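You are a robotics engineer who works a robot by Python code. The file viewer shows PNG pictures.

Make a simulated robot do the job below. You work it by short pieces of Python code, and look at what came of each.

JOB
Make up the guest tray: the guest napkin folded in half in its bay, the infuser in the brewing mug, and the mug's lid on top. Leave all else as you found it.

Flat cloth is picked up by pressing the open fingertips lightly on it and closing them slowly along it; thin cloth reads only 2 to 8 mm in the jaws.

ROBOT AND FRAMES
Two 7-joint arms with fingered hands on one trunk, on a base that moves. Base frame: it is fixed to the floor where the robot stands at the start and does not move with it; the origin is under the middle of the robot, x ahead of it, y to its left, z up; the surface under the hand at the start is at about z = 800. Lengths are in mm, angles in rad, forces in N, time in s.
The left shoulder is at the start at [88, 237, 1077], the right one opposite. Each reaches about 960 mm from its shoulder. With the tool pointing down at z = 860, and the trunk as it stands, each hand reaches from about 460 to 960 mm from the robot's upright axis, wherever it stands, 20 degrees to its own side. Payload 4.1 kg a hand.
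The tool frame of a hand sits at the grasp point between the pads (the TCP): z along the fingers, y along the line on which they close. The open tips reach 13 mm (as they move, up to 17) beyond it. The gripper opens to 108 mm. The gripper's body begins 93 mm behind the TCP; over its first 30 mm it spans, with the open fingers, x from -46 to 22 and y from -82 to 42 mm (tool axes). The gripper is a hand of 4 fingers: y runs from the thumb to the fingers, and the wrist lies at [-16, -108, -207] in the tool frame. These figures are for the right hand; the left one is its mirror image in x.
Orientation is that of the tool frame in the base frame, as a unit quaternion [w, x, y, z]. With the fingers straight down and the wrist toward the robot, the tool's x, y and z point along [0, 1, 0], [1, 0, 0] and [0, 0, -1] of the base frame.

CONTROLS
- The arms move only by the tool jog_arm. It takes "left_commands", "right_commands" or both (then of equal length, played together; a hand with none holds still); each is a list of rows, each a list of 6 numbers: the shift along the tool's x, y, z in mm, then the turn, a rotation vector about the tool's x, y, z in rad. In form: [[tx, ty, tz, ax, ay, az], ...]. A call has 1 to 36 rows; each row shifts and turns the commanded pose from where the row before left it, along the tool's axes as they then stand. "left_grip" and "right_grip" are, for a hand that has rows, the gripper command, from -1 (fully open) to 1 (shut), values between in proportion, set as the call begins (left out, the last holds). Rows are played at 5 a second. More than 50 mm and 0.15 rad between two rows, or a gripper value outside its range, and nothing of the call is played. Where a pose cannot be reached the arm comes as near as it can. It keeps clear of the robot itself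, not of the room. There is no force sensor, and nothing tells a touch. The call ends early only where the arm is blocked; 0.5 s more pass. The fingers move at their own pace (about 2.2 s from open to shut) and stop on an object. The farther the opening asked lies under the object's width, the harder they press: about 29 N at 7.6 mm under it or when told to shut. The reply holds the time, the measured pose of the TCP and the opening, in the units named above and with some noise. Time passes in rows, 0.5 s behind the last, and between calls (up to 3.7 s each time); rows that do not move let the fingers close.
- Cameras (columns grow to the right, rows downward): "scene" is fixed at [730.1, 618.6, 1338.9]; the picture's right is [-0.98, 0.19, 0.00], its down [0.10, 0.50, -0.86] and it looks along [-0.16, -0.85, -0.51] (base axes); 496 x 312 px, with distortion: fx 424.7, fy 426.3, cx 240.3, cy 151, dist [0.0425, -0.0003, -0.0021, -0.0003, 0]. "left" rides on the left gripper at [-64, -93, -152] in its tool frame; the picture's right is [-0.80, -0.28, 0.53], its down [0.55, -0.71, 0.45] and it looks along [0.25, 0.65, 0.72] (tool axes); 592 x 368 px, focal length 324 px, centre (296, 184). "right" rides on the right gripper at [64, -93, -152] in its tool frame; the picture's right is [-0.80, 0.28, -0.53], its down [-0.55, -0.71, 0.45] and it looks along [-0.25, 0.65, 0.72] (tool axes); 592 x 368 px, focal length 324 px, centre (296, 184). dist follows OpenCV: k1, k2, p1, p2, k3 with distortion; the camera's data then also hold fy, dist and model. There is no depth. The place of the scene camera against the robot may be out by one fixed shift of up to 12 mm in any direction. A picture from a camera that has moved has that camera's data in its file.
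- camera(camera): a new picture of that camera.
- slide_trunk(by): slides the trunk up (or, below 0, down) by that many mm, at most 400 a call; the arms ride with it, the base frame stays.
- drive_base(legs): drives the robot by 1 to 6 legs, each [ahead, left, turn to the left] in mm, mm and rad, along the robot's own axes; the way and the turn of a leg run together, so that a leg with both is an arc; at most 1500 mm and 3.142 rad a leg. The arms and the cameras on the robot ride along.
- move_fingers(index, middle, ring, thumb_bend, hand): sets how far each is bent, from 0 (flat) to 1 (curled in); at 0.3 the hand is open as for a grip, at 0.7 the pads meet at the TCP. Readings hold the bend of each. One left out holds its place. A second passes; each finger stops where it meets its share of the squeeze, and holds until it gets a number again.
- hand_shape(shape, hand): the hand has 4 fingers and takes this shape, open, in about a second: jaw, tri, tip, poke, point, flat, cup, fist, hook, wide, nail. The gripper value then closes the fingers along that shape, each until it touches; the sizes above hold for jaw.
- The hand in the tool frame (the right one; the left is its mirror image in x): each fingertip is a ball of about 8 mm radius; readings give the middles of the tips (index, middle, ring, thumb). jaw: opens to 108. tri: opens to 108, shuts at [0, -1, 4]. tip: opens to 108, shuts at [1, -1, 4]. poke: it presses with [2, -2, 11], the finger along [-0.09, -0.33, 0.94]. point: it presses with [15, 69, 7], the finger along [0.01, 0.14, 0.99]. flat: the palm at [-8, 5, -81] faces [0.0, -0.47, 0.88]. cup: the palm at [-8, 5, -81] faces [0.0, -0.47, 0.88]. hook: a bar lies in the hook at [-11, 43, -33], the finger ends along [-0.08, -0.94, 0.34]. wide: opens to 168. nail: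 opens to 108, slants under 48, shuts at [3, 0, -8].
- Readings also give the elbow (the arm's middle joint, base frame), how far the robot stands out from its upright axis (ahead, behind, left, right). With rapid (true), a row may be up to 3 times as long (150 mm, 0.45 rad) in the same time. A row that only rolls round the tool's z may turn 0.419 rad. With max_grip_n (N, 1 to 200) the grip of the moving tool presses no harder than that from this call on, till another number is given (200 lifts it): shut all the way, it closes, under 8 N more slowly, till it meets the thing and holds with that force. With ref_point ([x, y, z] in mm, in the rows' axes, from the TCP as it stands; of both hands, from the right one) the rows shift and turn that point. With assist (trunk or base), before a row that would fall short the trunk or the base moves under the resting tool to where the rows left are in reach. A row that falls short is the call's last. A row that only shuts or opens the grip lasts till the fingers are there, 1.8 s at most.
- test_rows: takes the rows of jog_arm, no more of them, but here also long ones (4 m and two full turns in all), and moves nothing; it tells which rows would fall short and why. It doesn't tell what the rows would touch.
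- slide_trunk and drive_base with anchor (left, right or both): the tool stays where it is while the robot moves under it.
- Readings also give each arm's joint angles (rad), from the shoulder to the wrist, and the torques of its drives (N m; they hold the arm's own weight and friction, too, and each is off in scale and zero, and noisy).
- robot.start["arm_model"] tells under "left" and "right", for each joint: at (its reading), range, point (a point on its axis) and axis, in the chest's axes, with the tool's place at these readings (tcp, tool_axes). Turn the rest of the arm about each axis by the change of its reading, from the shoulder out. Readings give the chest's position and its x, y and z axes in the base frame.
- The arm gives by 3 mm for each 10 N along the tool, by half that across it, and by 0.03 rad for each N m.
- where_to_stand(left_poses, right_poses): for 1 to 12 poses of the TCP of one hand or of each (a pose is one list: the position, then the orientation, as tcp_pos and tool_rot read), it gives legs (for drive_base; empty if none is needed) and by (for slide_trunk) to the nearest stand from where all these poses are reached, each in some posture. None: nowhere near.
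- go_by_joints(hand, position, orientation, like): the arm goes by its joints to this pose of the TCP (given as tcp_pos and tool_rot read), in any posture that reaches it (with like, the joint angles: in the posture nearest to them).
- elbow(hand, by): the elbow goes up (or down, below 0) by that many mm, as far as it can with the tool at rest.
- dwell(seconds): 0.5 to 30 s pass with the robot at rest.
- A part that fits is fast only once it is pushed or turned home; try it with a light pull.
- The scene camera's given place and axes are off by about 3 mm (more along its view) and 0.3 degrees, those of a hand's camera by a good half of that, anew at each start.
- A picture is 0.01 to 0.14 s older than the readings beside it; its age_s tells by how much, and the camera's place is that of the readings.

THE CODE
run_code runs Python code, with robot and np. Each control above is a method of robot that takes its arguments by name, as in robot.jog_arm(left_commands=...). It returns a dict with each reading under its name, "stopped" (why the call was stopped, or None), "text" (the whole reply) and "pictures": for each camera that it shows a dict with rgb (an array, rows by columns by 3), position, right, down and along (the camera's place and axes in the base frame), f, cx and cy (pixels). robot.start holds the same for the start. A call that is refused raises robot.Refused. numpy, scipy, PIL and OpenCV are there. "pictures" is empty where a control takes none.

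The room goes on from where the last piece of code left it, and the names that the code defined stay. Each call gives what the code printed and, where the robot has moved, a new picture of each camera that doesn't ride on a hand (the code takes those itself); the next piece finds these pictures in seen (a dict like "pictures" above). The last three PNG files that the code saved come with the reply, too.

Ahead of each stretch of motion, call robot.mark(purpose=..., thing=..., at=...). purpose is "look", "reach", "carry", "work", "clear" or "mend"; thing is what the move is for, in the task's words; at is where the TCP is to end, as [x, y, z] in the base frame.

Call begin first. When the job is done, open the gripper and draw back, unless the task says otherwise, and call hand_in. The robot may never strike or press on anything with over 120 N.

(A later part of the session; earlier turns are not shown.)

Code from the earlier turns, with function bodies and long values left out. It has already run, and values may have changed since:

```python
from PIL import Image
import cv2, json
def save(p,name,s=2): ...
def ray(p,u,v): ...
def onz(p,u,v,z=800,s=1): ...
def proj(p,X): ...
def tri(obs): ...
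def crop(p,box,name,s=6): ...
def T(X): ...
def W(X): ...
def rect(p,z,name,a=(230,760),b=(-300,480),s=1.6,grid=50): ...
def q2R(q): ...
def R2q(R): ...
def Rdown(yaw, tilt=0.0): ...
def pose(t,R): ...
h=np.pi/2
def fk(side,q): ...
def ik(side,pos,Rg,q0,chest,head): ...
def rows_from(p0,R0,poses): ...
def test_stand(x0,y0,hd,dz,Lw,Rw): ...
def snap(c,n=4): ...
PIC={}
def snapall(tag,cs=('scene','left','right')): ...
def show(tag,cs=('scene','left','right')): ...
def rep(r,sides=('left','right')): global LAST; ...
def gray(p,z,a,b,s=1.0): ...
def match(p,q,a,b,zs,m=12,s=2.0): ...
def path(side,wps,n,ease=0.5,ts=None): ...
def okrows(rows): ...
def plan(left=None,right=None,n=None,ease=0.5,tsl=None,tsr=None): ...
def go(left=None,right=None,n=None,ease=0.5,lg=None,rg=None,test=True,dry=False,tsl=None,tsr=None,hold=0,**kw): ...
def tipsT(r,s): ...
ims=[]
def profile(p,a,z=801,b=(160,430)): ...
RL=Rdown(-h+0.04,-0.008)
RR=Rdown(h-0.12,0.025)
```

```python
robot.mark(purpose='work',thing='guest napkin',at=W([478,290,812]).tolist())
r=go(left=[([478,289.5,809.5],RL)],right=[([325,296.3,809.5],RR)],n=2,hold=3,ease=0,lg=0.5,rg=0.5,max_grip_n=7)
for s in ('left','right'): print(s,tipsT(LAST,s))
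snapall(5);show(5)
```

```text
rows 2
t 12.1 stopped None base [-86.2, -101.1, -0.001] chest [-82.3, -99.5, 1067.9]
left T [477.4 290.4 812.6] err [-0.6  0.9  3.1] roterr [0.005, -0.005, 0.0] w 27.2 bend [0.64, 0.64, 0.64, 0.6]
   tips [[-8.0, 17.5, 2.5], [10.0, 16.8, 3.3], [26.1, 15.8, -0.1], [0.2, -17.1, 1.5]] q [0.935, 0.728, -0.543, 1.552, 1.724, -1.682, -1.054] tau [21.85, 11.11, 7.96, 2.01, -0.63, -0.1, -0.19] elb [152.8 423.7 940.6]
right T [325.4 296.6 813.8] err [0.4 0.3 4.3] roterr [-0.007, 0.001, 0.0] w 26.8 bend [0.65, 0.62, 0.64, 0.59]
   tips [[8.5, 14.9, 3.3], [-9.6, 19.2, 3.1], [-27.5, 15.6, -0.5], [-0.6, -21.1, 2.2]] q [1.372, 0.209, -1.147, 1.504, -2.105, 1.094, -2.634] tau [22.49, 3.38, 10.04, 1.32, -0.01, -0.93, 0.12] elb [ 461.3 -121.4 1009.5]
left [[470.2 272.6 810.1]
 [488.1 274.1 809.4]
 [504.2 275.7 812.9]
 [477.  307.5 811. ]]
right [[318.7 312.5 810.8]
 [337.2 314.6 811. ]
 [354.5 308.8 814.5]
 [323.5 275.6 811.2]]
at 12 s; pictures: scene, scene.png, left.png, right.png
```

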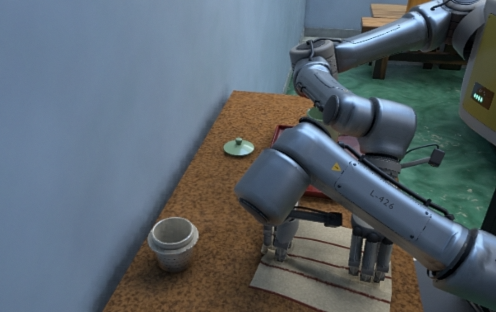

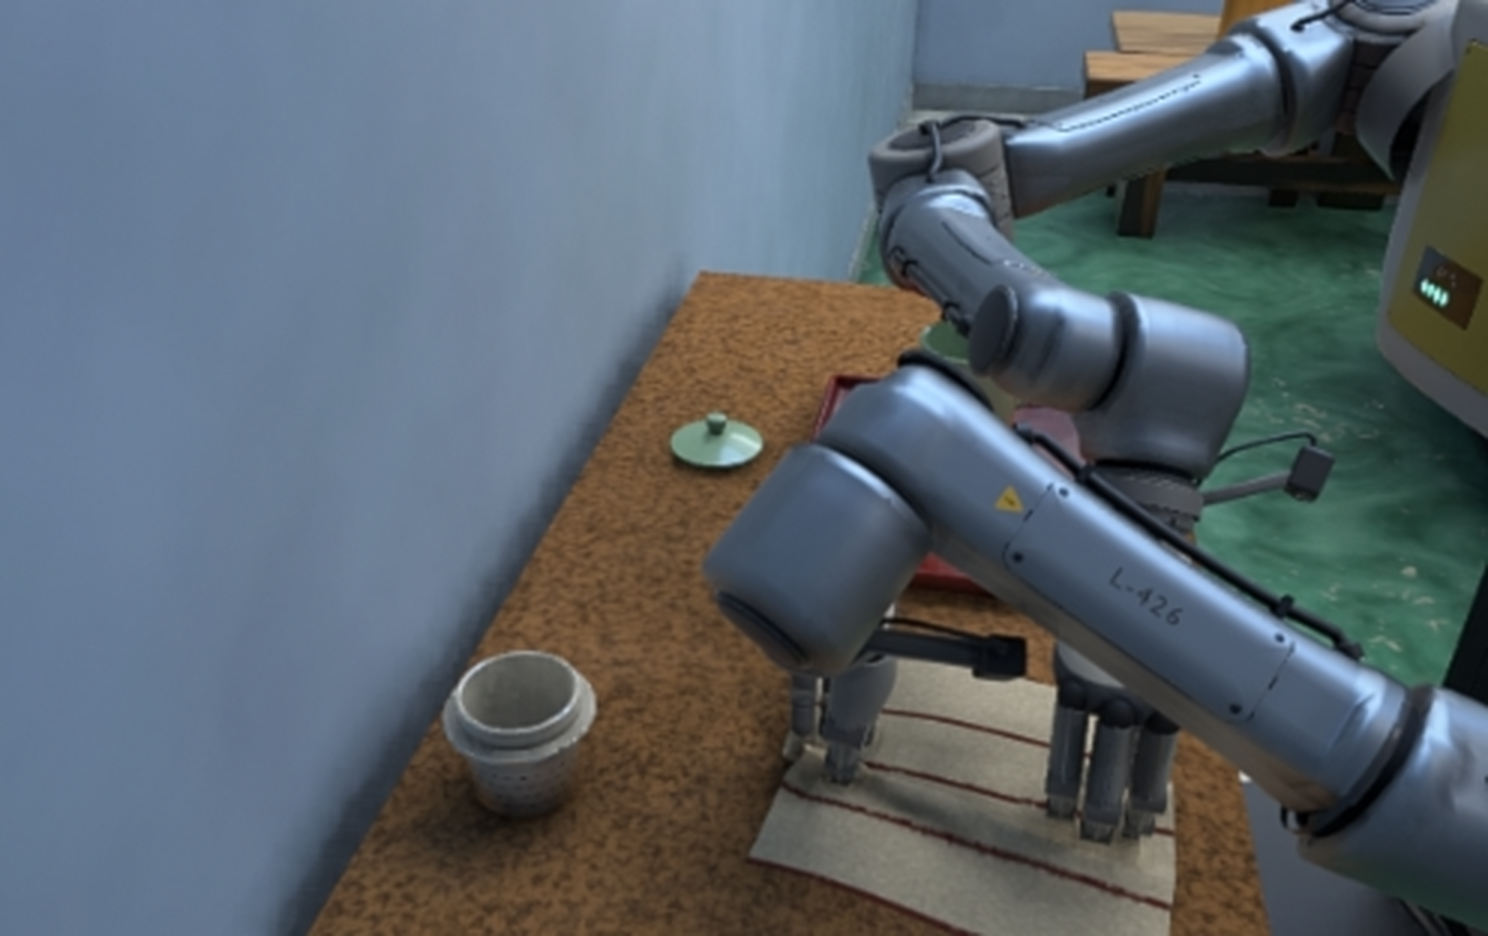

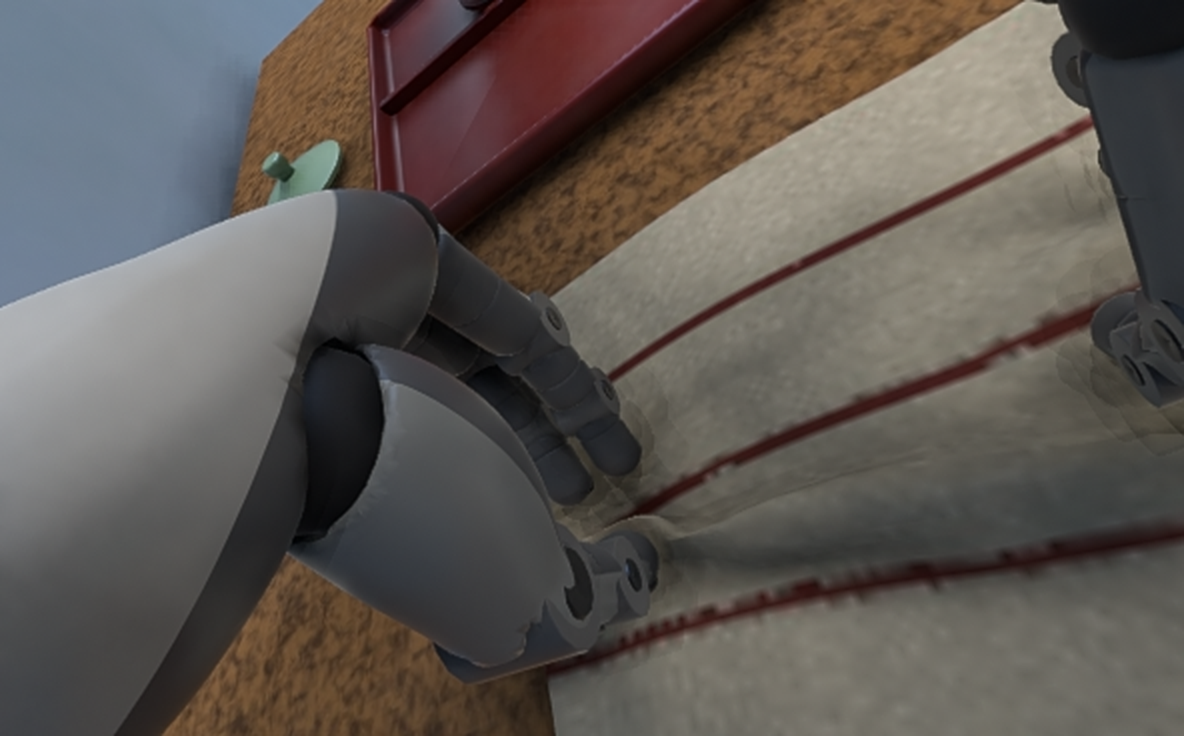

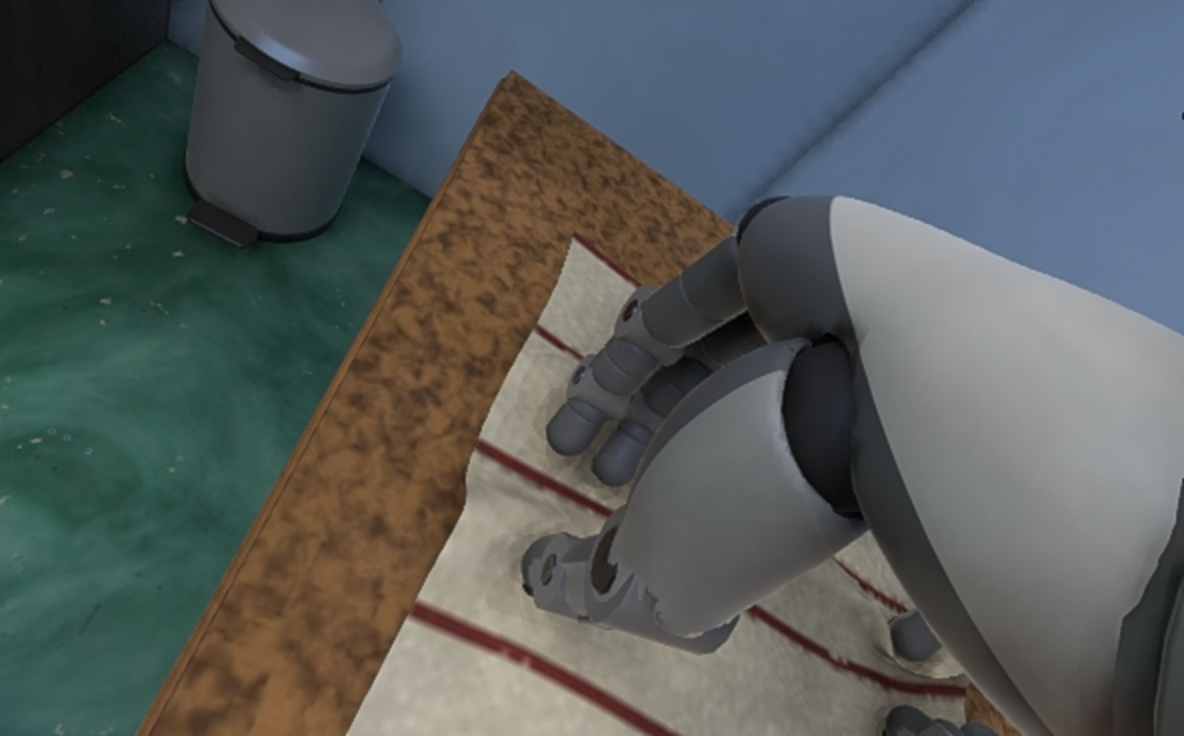

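```python
def topviews(tag,cs=('left','right','scene'),z=801,a=(270,540),b=(160,430),sc=2.0,name='a.png'):
    ims=[]
    for c in cs:
        im=rect(PIC[tag,c],z,None,a,b,sc)
        for s in ('left','right'):
            for t in tipsT(LAST,s): cv2.circle(im,(int((b[1]-t[1])*sc),int((a[1]-t[0])*sc)),3,(0,255,255),-1)
        ims.append(im)
    Image.fromarray(np.hstack(ims)).save(name)
topviews(5)
for key in [(4,'left'),(5,'left'),(4,'right'),(5,'right'),(5,'scene')]:
    for a in (305,326,400,450,478,500): print(key,a,profile(PIC[key],a))
crop(PIC[5,'left'],(230,140,430,368),'b.png',5)
crop(PIC[5,'right'],(170,130,500,368),'c.png',4)
```

```text
(4, 'left') 305 [188.5, 219.5, 221.0, 237.8, 239.2, 240.0]
(4, 'left') 326 [186.2, 239.2, 244.5, 259.2, 259.8, 267.5, 268.5, 281.8]
(4, 'left') 400 [177.5, 231.2, 236.5, 289.2, 295.0, 347.0, 350.2, 378.0]
(4, 'left') 450 [177.5, 229.2, 234.2, 285.2, 290.0, 340.2, 345.5, 361.2]
(4, 'left') 478 [179.8, 208.8, 258.0, 260.8, 261.2, 286.5, 291.8, 327.0, 329.5, 329.8, 336.0, 341.0, 346.2, 352.0]
(4, 'left') 500 [207.0, 207.5, 257.2, 287.8, 293.5, 305.5, 322.0, 336.5, 337.2, 343.0]
(5, 'left') 305 [203.0, 233.8, 235.2, 236.8, 260.5, 267.2]
(5, 'left') 326 [200.5, 253.8, 258.8, 277.0, 280.2, 283.2]
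(5, 'left') 400 [188.5, 242.0, 247.5, 295.5, 300.8, 343.2, 346.2, 377.5]
(5, 'left') 450 [188.0, 239.0, 244.0, 290.0, 294.5, 327.8, 333.2, 360.8]
(5, 'left') 478 [189.0, 220.8, 277.0, 277.5, 279.5, 286.5, 287.5, 290.2, 292.5, 324.0, 329.0, 351.5]
(5, 'left') 500 [164.8, 218.2, 221.0, 273.2, 290.2, 293.2, 303.2, 313.5, 322.0, 326.8, 344.0]
(4, 'right') 305 [233.2, 240.0, 245.2, 293.5, 299.0, 346.0, 351.2, 400.5]
(4, 'right') 326 [238.5, 240.0, 244.8, 293.5, 298.8, 399.8]
(4, 'right') 400 [257.0, 406.8, 414.2, 419.5, 427.0]
(4, 'right') 450 [269.5, 284.2, 289.2, 357.5]
(4, 'right') 478 [276.5, 285.8, 290.8, 324.0, 334.2, 343.5]
(4, 'right') 500 [282.0, 287.5, 292.8, 343.8, 375.2]
(5, 'right') 305 [233.2, 254.8, 259.8, 303.8, 309.0, 356.2, 360.5, 410.8]
(5, 'right') 326 [238.5, 253.8, 258.5, 277.5, 278.5, 284.8, 285.0, 303.2, 308.0, 320.5, 321.8, 406.8]
(5, 'right') 400 [257.0, 293.8, 295.2, 413.0]
(5, 'right') 450 [269.5, 289.0, 293.8, 327.2, 329.5, 345.5, 348.8, 350.2]
(5, 'right') 478 [276.8, 278.5, 286.2, 290.2, 295.8, 304.0, 315.5, 321.0, 326.8, 346.8]
(5, 'right') 500 [282.2, 295.2, 301.0, 349.0, 375.5]
(5, 'scene') 305 [163.0, 196.0, 294.2, 356.8, 362.8, 380.0]
(5, 'scene') 326 [192.0, 272.8, 299.5, 309.5, 352.8, 359.5, 384.5]
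(5, 'scene') 400 [197.2, 244.2, 248.5, 295.8, 300.5, 338.2, 343.0, 398.0]
(5, 'scene') 450 [187.0, 241.0, 244.2, 290.5, 290.8, 291.0, 293.5, 327.5, 332.0, 332.2, 332.5, 384.5]
(5, 'scene') 478 [176.8, 195.0, 204.0, 246.8, 263.0, 311.0, 323.8, 327.5, 378.5]
(5, 'scene') 500 [181.5, 199.8, 217.8, 220.0, 305.2, 312.0, 318.5, 325.0, 375.8]
at 12 s; pictures: a.png, b.png, c.png
```

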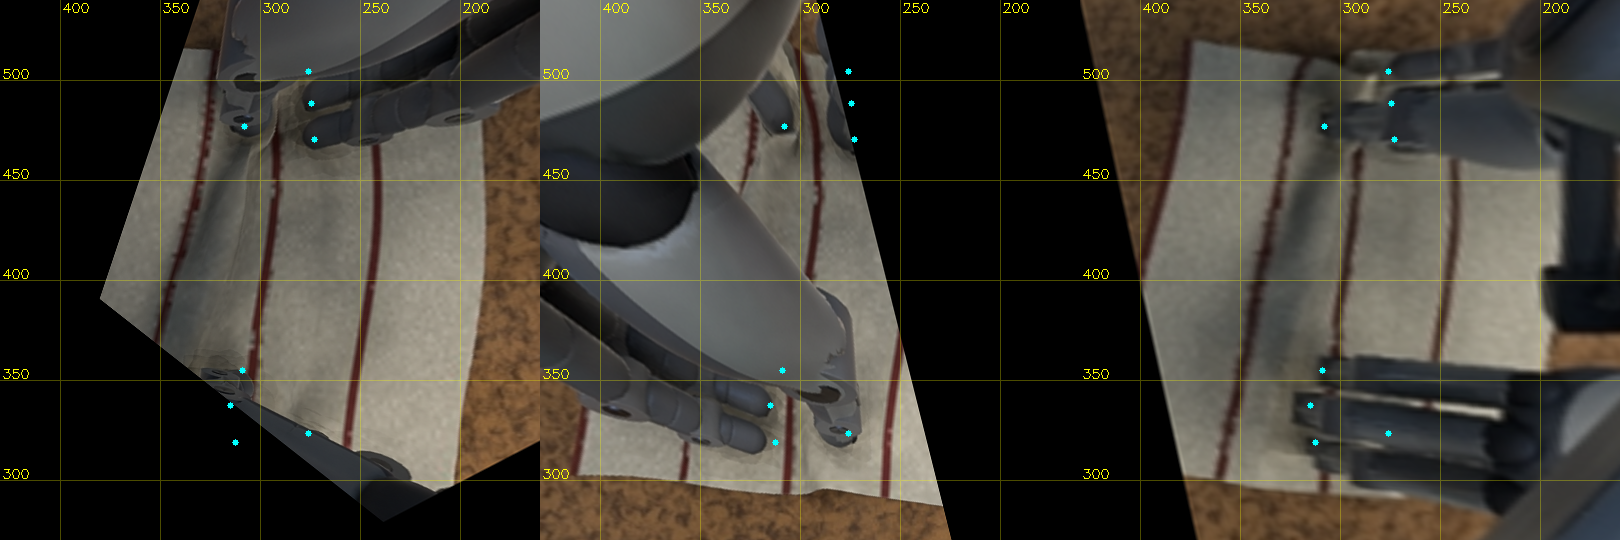

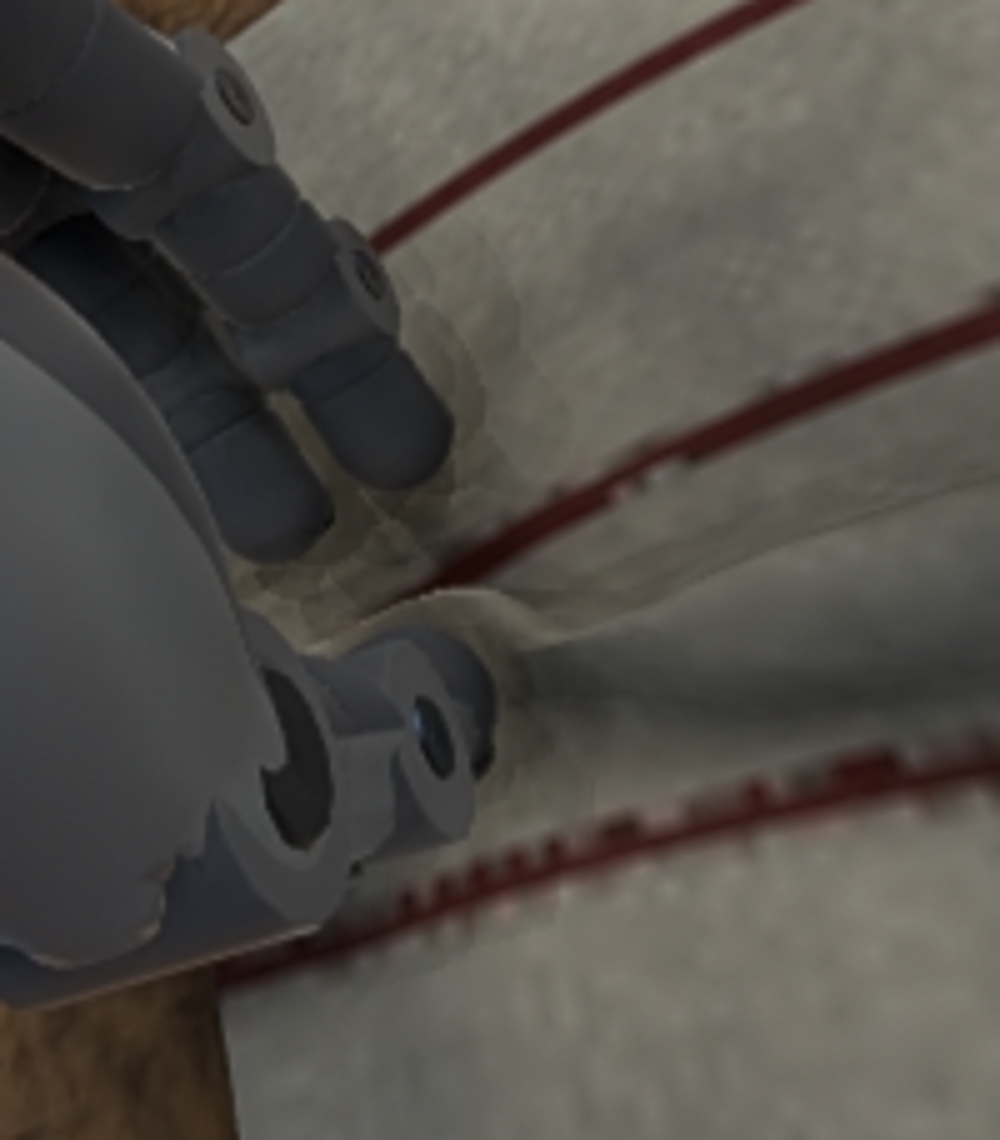

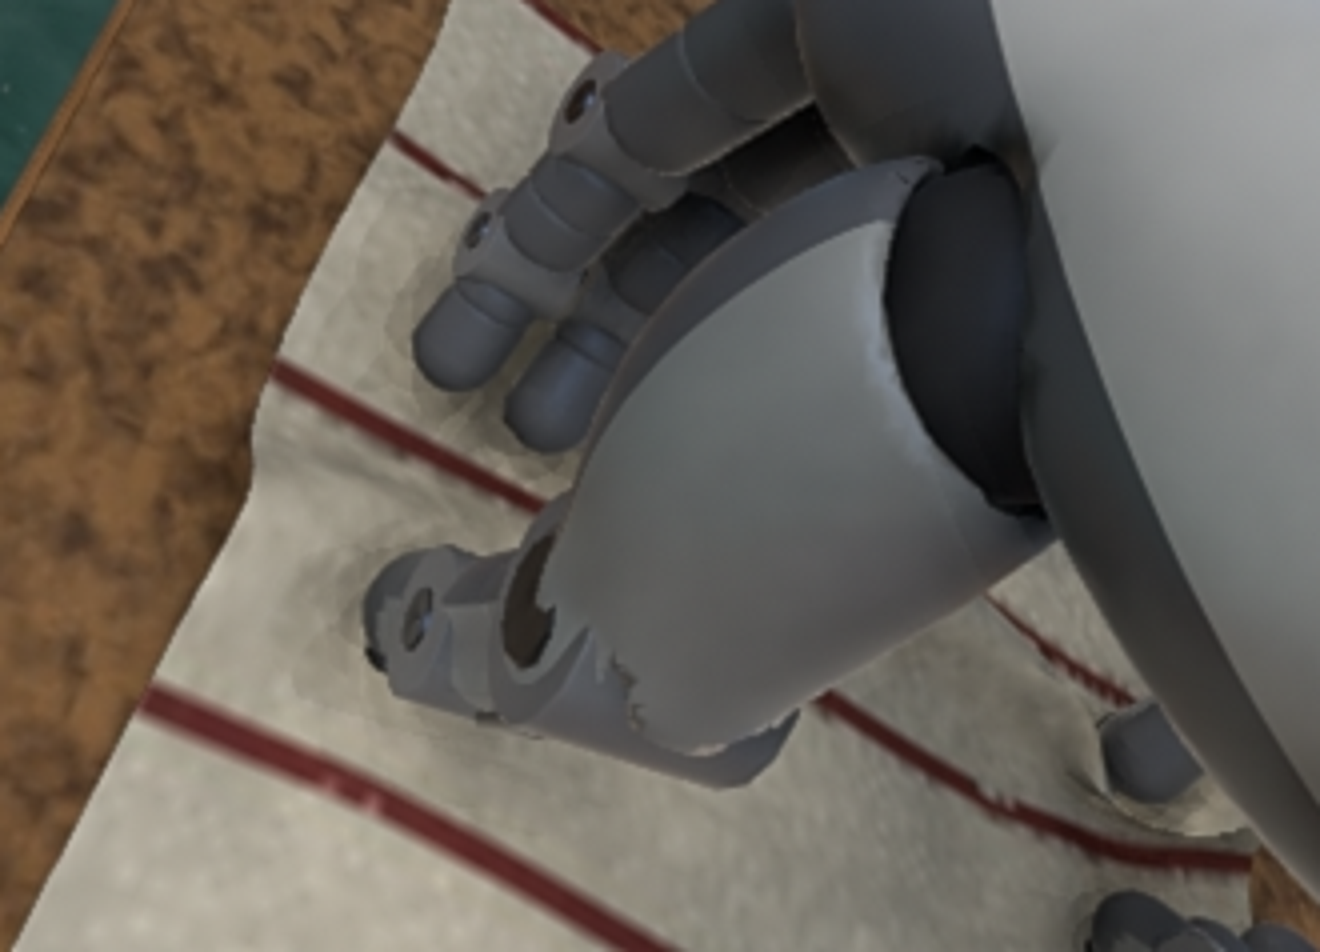

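```python
robot.mark(purpose='mend',thing='guest napkin',at=W([325,296.5,813]).tolist())
r=robot.move_fingers(index=0.44,middle=0.44,ring=0.44,hand='right');rep(r)
for s in ('left','right'): print(s,tipsT(LAST,s))
snapall(6);topviews(6)
for key in [(6,'left'),(6,'right')]:
    for a in (305,326,400,450): print(key,a,profile(PIC[key],a))
show(6,('left','right'))
```

```text
t 13.8 stopped None base [-86.1, -101.1, -0.001] chest [-82.4, -99.4, 1068.0]
left T [477.4 290.  813.1] err [-0.6  0.5  3.6] roterr [-0.002, -0.002, 0.002] w 20.6 bend [0.64, 0.64, 0.68, 0.62]
   tips [[-8.8, 16.0, 4.8], [9.7, 16.1, 4.6], [27.2, 13.2, 0.1], [0.0, -17.0, 2.0]] q [0.935, 0.728, -0.539, 1.552, 1.726, -1.682, -1.054] tau [22.32, 11.85, 7.33, 2.67, -0.73, -0.24, 0.01] elb [152.  422.3 937.2]
right T [325.9 296.8 813.7] err [0.9 0.5 4.2] roterr [-0.005, 0.001, 0.0] w 39.8 bend [0.5, 0.51, 0.5, 0.6]
   tips [[8.5, 33.0, 4.6], [-9.8, 33.0, 4.0], [-26.7, 34.5, 0.5], [-0.4, -21.1, 3.0]] q [1.372, 0.209, -1.145, 1.503, -2.105, 1.093, -2.634] tau [22.59, 4.33, 8.94, 0.89, 0.47, -0.24, -0.02] elb [ 461.3 -121.4 1009.5]
left [[469.3 273.6 808.4]
 [487.8 274.3 808.7]
 [505.1 278.  813.2]
 [476.7 307.  810.9]]
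right [[321.4 330.7 809.8]
 [339.6 328.5 810.3]
 [356.6 327.9 813.8]
 [323.8 275.9 810.3]]
(6, 'left') 305 [204.5, 234.2, 240.0, 241.2, 246.8, 255.5]
(6, 'left') 326 [202.0, 254.8, 259.8, 283.2, 287.5, 288.2, 289.0, 289.8]
(6, 'left') 400 [190.0, 243.0, 248.2, 297.0, 302.2, 343.2, 346.5, 377.5]
(6, 'left') 450 [189.5, 240.2, 245.2, 291.2, 295.8, 328.5, 333.5, 360.8]
(6, 'right') 305 [233.2, 254.8, 259.8, 306.2, 311.8, 359.0, 362.5, 410.8]
(6, 'right') 326 [238.5, 253.8, 258.5, 276.2, 277.0, 305.0, 310.2, 331.2, 332.2, 406.8]
(6, 'right') 400 [257.0, 411.8, 413.5, 417.5, 427.5]
(6, 'right') 450 [269.5, 289.2, 294.0, 328.2, 329.2, 345.0, 347.0, 351.0]
at 14 s; pictures: scene, a.png, left.png, right.png
```

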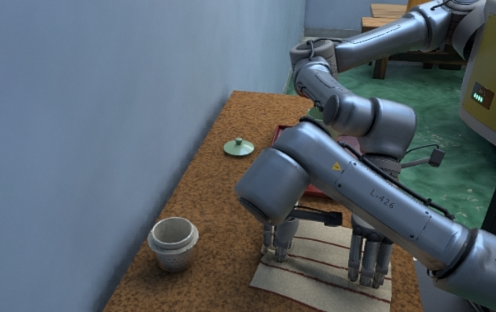

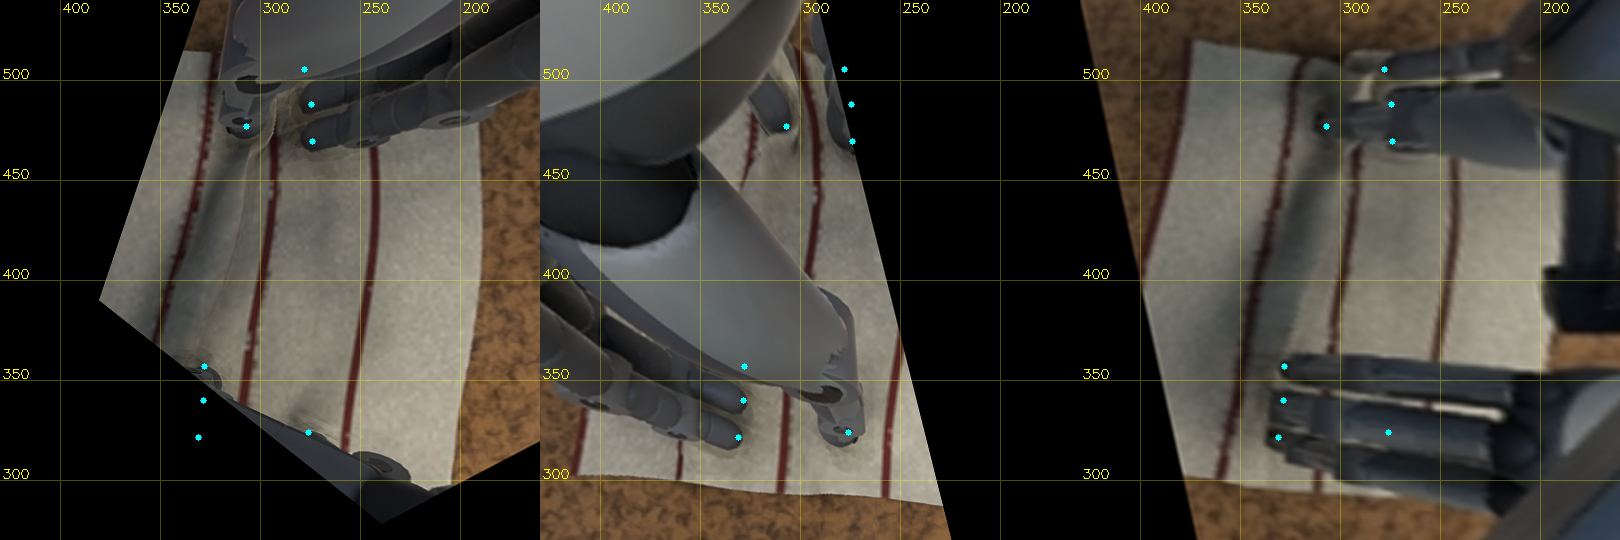

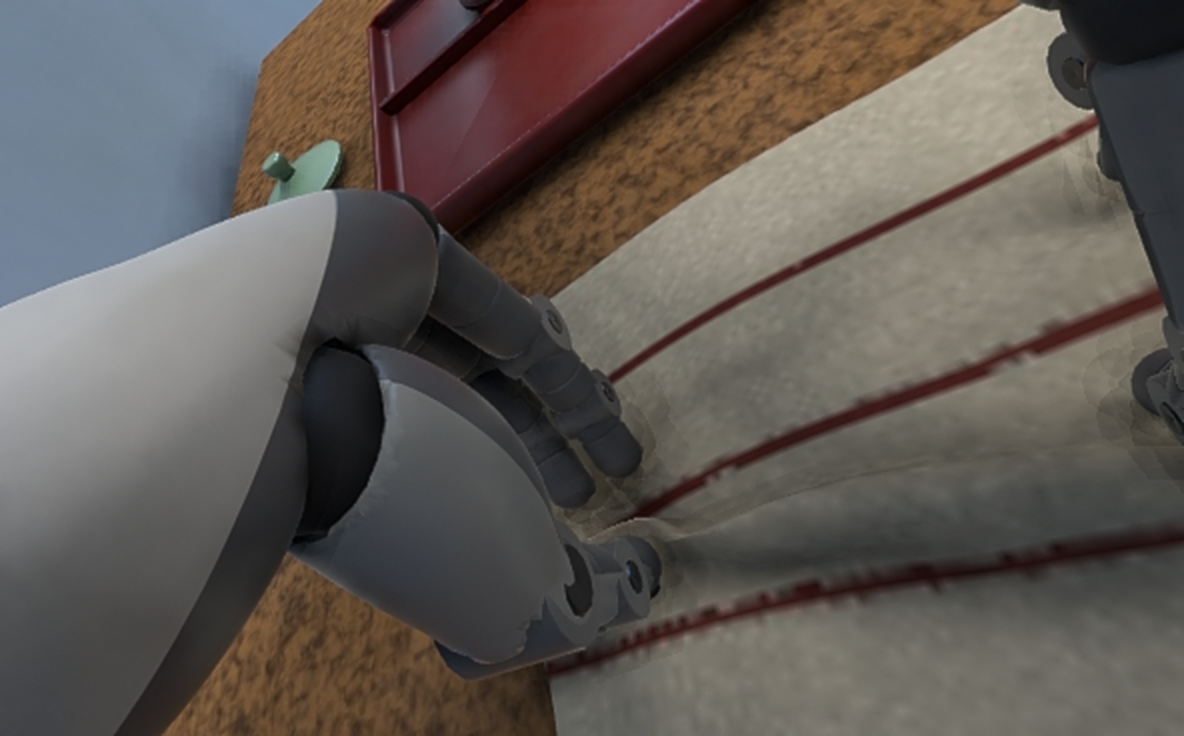

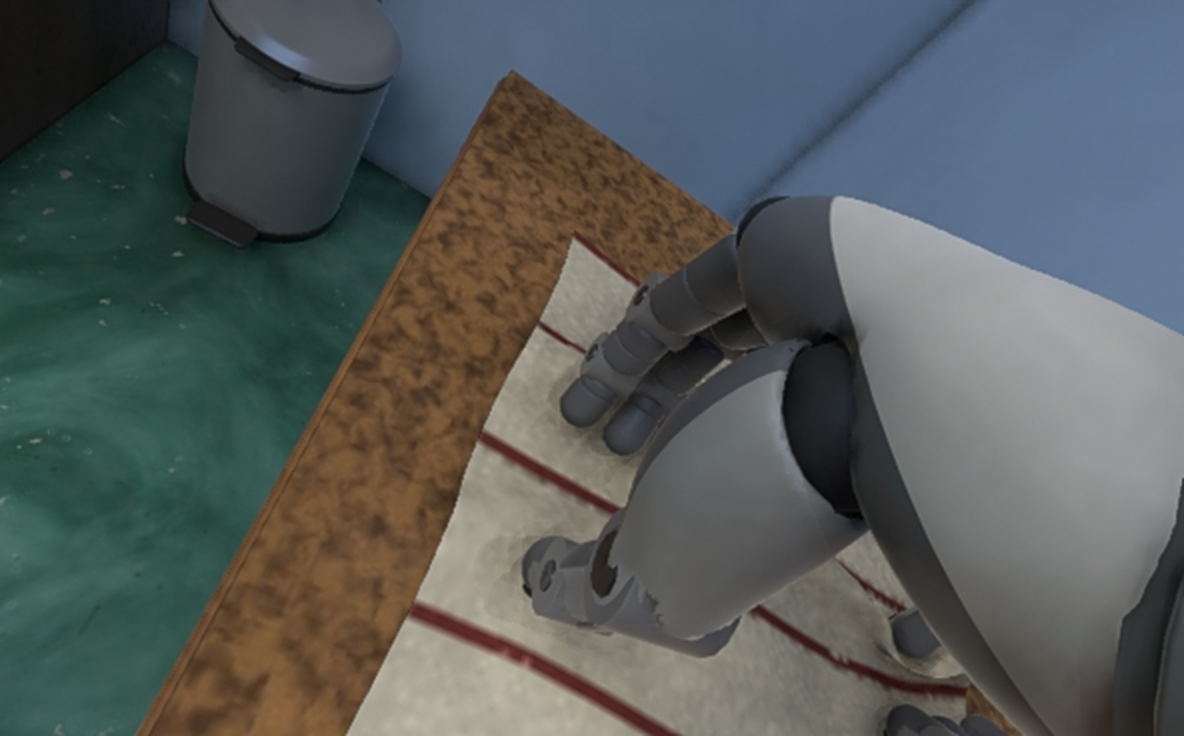

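```python
r=robot.dwell(seconds=0.5);rep(r)
for s in ('left','right'): print(s,tipsT(LAST,s))
snapall(7);topviews(7)
for key in [(7,'right')]:
    for a in (305,326): print(key,a,profile(PIC[key],a))
print(r['text'])
```

```text
t 14.4 stopped None base [-86.1, -101.1, -0.001] chest [-82.2, -99.4, 1068.0]
left T [477.7 290.  812.9] err [-0.3  0.5  3.4] roterr [-0.002, -0.002, 0.002] w 21.5 bend [0.65, 0.64, 0.68, 0.61]
   tips [[-8.5, 15.8, 3.7], [9.7, 16.1, 4.6], [27.3, 11.0, -0.1], [0.8, -18.3, 2.7]] q [0.935, 0.728, -0.539, 1.552, 1.726, -1.681, -1.054] tau [21.0, 11.38, 7.59, 2.68, -0.5, -0.34, -0.12] elb [152.  422.3 937.2]
right T [325.9 296.8 813.7] err [0.9 0.5 4.2] roterr [-0.007, 0.001, 0.0] w 44.7 bend [0.47, 0.46, 0.47, 0.6]
   tips [[7.7, 38.4, 5.2], [-9.3, 39.4, 3.7], [-27.9, 39.6, -0.2], [-0.4, -21.1, 3.0]] q [1.374, 0.208, -1.145, 1.503, -2.105, 1.093, -2.634] tau [22.73, 3.99, 8.95, 1.33, 0.35, -0.17, -0.07] elb [ 461.3 -121.4 1009.5]
left [[469.9 273.8 809.3]
 [488.1 274.3 808.5]
 [505.5 280.2 813.2]
 [477.8 308.3 810. ]]
right [[322.9 336.  809.2]
 [339.9 334.9 810.7]
 [358.4 332.8 814.5]
 [323.8 275.9 810.3]]
(7, 'right') 305 [233.2, 254.5, 259.8, 307.5, 313.2, 364.0, 369.5, 412.0]
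(7, 'right') 326 [238.5, 253.8, 258.5, 275.8, 276.8, 281.2, 282.5, 305.8, 311.2, 337.0, 338.2, 407.5]
t: 14.4
left_tcp_pos: [552.8, 82.2, 812.9]
left_tool_rot: [0.005, 0.984, -0.177, 0.0]
left_gripper_width: 21.5
left_shape: jaw
left_bend: [0.65, 0.64, 0.68, 0.61]
left_fingertips: [[-8.5, 15.8, 3.7], [9.7, 16.1, 4.6], [27.3, 11.0, -0.1], [0.8, -18.3, 2.7]]
left_joint angles: [0.935, 0.728, -0.539, 1.552, 1.726, -1.681, -1.054]
left_joint torques: [21.0, 11.38, 7.59, 2.68, -0.5, -0.34, -0.12]
left_elbow: [303.8, 330.4, 937.2]
right_tcp_pos: [415.5, 147.3, 813.7]
right_tool_rot: [0.001, 0.256, 0.967, 0.009]
right_gripper_width: 44.7
right_shape: fingers
right_bend: [0.47, 0.46, 0.47, 0.6]
right_fingertips: [[7.7, 38.4, 5.2], [-9.3, 39.4, 3.7], [-27.9, 39.6, -0.2], [-0.4, -21.1, 3.0]]
right_joint angles: [1.374, 0.208, -1.145, 1.503, -2.105, 1.093, -2.634]
right_joint torques: [22.73, 3.99, 8.95, 1.33, 0.35, -0.17, -0.07]
right_elbow: [378.2, -290.7, 1009.5]
trunk travel left (down, up): [-575.0, 365.0]
robot x, y, heading: [-86.1, -101.1, -0.001]
stands out: [748.0, 289.0, 517.0, 307.0]
chest position: [-82.2, -99.4, 1068.0]
chest axes: [[1.0, -0.002, -0.0038], [0.002, 1.0, -0.001], [0.0038, 0.001, 1.0]]
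at 15 s; pictures: scene, a.png
```

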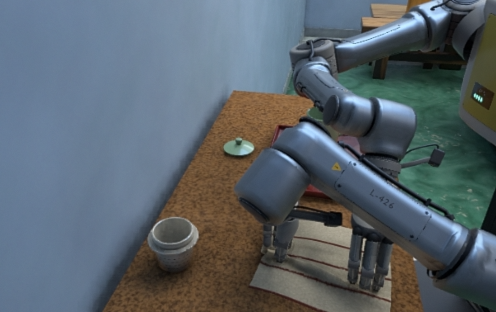

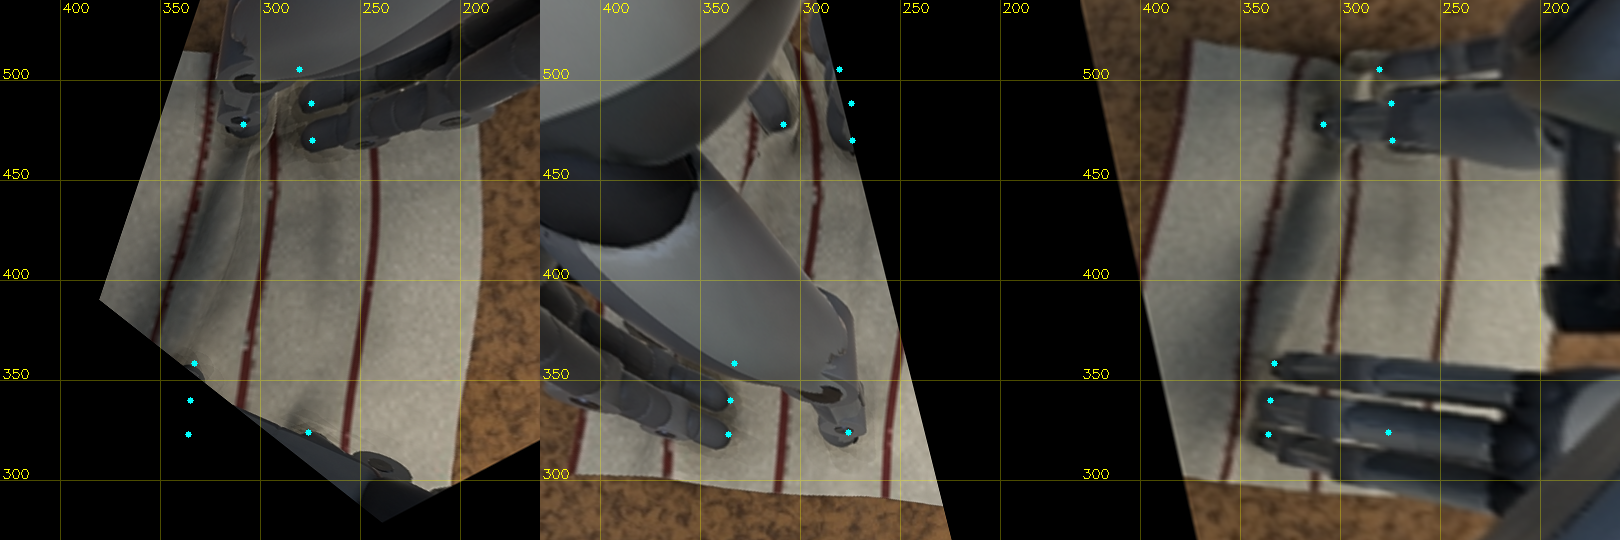

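```python
RL=Rdown(-h+0.04,0.008);RR=Rdown(h-0.12,-0.003)
robot.mark(purpose='work',thing='guest napkin',at=W([325,296.5,812]).tolist())
r=go(left=[([478,289.5,808.3],RL)],right=[([325,296.3,807.8],RR)],n=3,ease=0)
for s in ('left','right'): print(s,tipsT(LAST,s))
r=robot.jog_arm(right_commands=[[0]*6]*4,right_grip=0.55,max_grip_n=15);rep(r)
for s in ('left','right'): print(s,tipsT(LAST,s))
snapall(8);topviews(8)
for key in [(8,'left'),(8,'right')]:
    for a in (305,326,400,450): print(key,a,profile(PIC[key],a))
show(8,('left','right'))
```

```text
rows 3
t 15.6 stopped None base [-86.1, -101.1, -0.001] chest [-82.6, -99.5, 1068.1]
left T [478.3 289.7 812.6] err [0.3 0.2 4.3] roterr [-0.005, -0.005, 0.002] w 21.6 bend [0.65, 0.65, 0.68, 0.61]
   tips [[-8.5, 15.8, 3.7], [9.9, 14.6, 3.4], [27.3, 11.0, -0.1], [1.7, -18.7, 1.9]] q [0.937, 0.726, -0.546, 1.557, 1.717, -1.681, -1.045] tau [20.16, 12.48, 6.72, 1.67, -0.64, -0.84, -0.02] elb [153.  420.9 940.8]
right T [325.6 297.4 812.7] err [0.6 1.1 4.9] roterr [0.001, -0.002, 0.002] w 49.4 bend [0.44, 0.45, 0.44, 0.51]
   tips [[8.6, 42.3, 4.2], [-9.9, 42.1, 3.9], [-28.4, 43.1, 1.3], [-0.4, -21.1, 3.0]] q [1.384, 0.199, -1.148, 1.482, -2.087, 1.107, -2.648] tau [20.86, 4.96, 7.58, 1.45, 0.09, 0.11, -0.1] elb [ 461.3 -117.  1010.1]
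left [[470.5 273.6 808.8]
 [488.8 275.6 809.2]
 [506.  279.9 812.8]
 [479.2 308.5 810.8]]
right [[322.  340.4 808.4]
 [340.4 338.1 808.8]
 [358.8 336.9 811.4]
 [323.5 276.4 809.7]]
t 16.9 stopped None base [-86.1, -101.1, -0.001] chest [-82.1, -99.1, 1068.0]
left T [478.3 289.9 812.6] err [0.3 0.4 4.3] roterr [-0.005, -0.005, 0.002] w 21.7 bend [0.65, 0.65, 0.68, 0.61]
   tips [[-8.5, 15.8, 3.7], [9.9, 14.6, 3.4], [27.3, 11.0, -0.1], [1.7, -18.7, 1.9]] q [0.939, 0.728, -0.546, 1.557, 1.717, -1.681, -1.045] tau [20.28, 12.35, 7.01, 2.04, -0.81, -0.81, -0.07] elb [153.  420.9 940.8]
right T [326.6 298.8 812.6] err [1.6 2.5 4.8] roterr [0.007, 0.003, 0.0] w 29.9 bend [0.56, 0.61, 0.58, 0.82]
   tips [[9.9, 27.2, 4.1], [-9.7, 21.4, 2.4], [-28.0, 23.5, 0.6], [3.2, -2.2, -2.3]] q [1.381, 0.199, -1.148, 1.482, -2.091, 1.1, -2.648] tau [20.77, 5.06, 8.16, 1.47, 0.68, 0.54, -0.07] elb [ 461.2 -118.6 1012.6]
left [[470.5 273.8 808.8]
 [488.8 275.8 809.2]
 [506.  280.1 812.8]
 [479.2 308.7 810.8]]
right [[320.  327.  808.6]
 [338.8 318.9 810.2]
 [357.2 318.8 812. ]
 [323.2 297.  814.9]]
(8, 'left') 305 [212.2, 243.8]
(8, 'left') 326 [208.2, 261.2, 265.8, 281.0, 283.0, 289.8]
(8, 'left') 400 [191.5, 245.0, 248.5, 295.5, 301.0, 336.0, 339.8, 376.5]
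(8, 'left') 450 [189.5, 240.2, 245.2, 290.0, 294.5, 326.5, 331.8, 359.8]
(8, 'right') 305 [235.2, 267.0, 272.5, 293.8, 296.8, 307.5, 308.5, 341.0, 346.0, 395.5]
(8, 'right') 326 [240.5, 264.0, 269.0, 301.2, 305.2, 322.5, 323.2, 395.2]
(8, 'right') 400 [259.0, 296.2, 301.5, 415.8, 425.0, 426.5]
(8, 'right') 450 [271.5, 291.0, 295.5, 327.0, 330.5, 346.8]
at 17 s; pictures: scene, a.png, left.png, right.png
```

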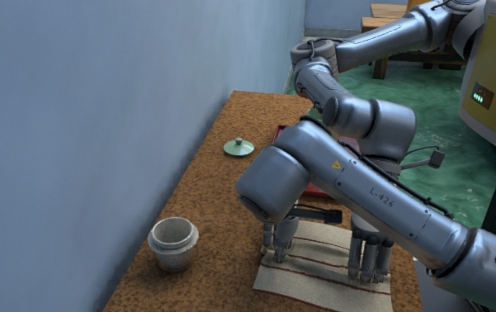

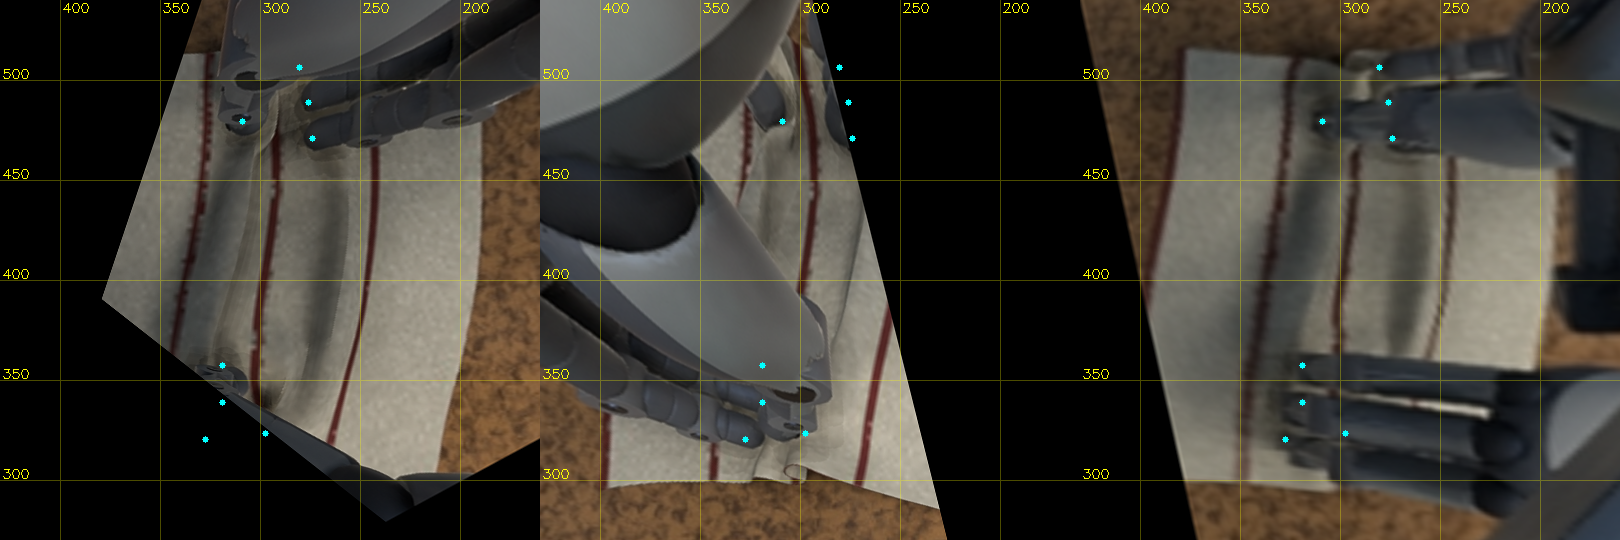

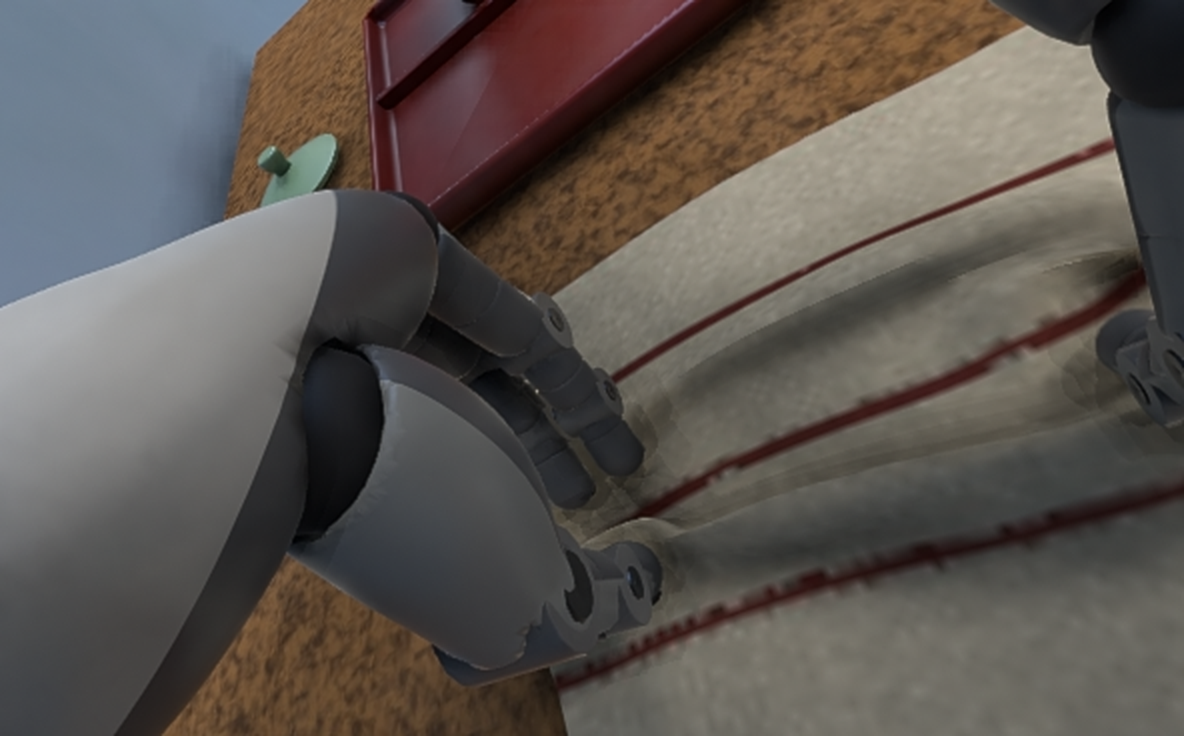

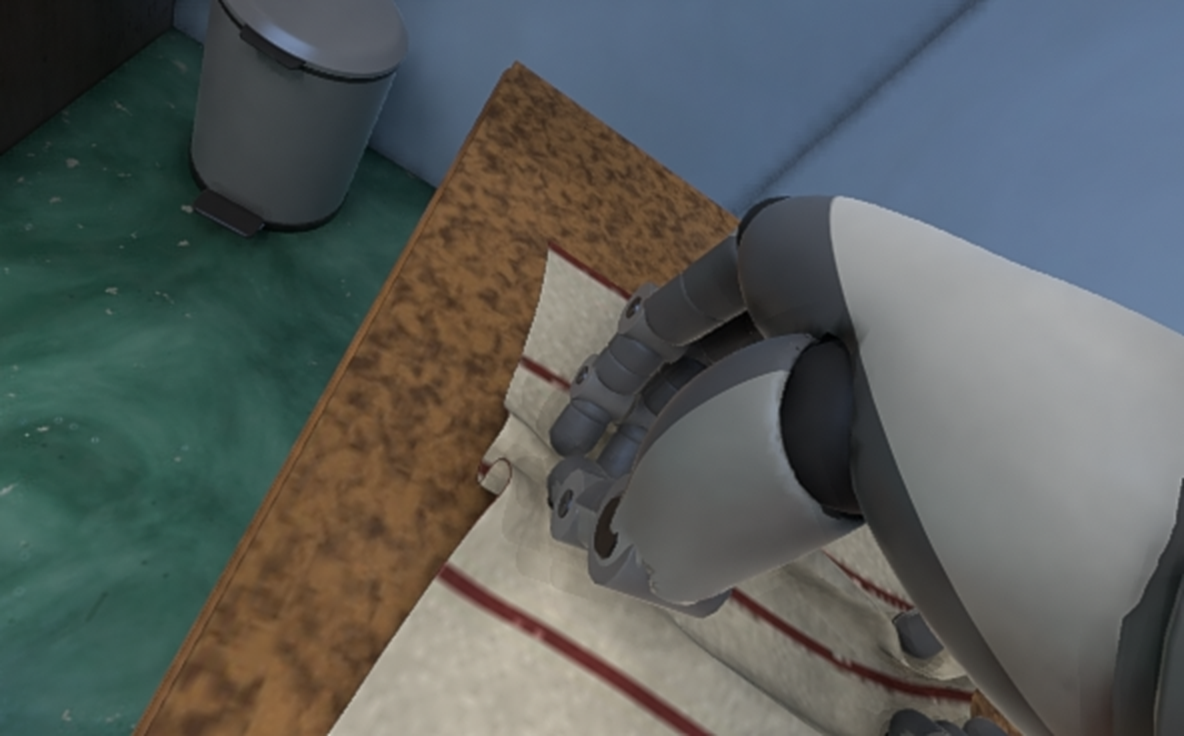

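```python
crop(PIC[8,'left'],(250,60,592,368),'b.png',4)
crop(PIC[8,'right'],(190,150,340,330),'c.png',7)
crop(PIC[8,'right'],(310,250,510,368),'a.png',7)
```

```text
at 17 s; pictures: b.png, c.png, a.png
```

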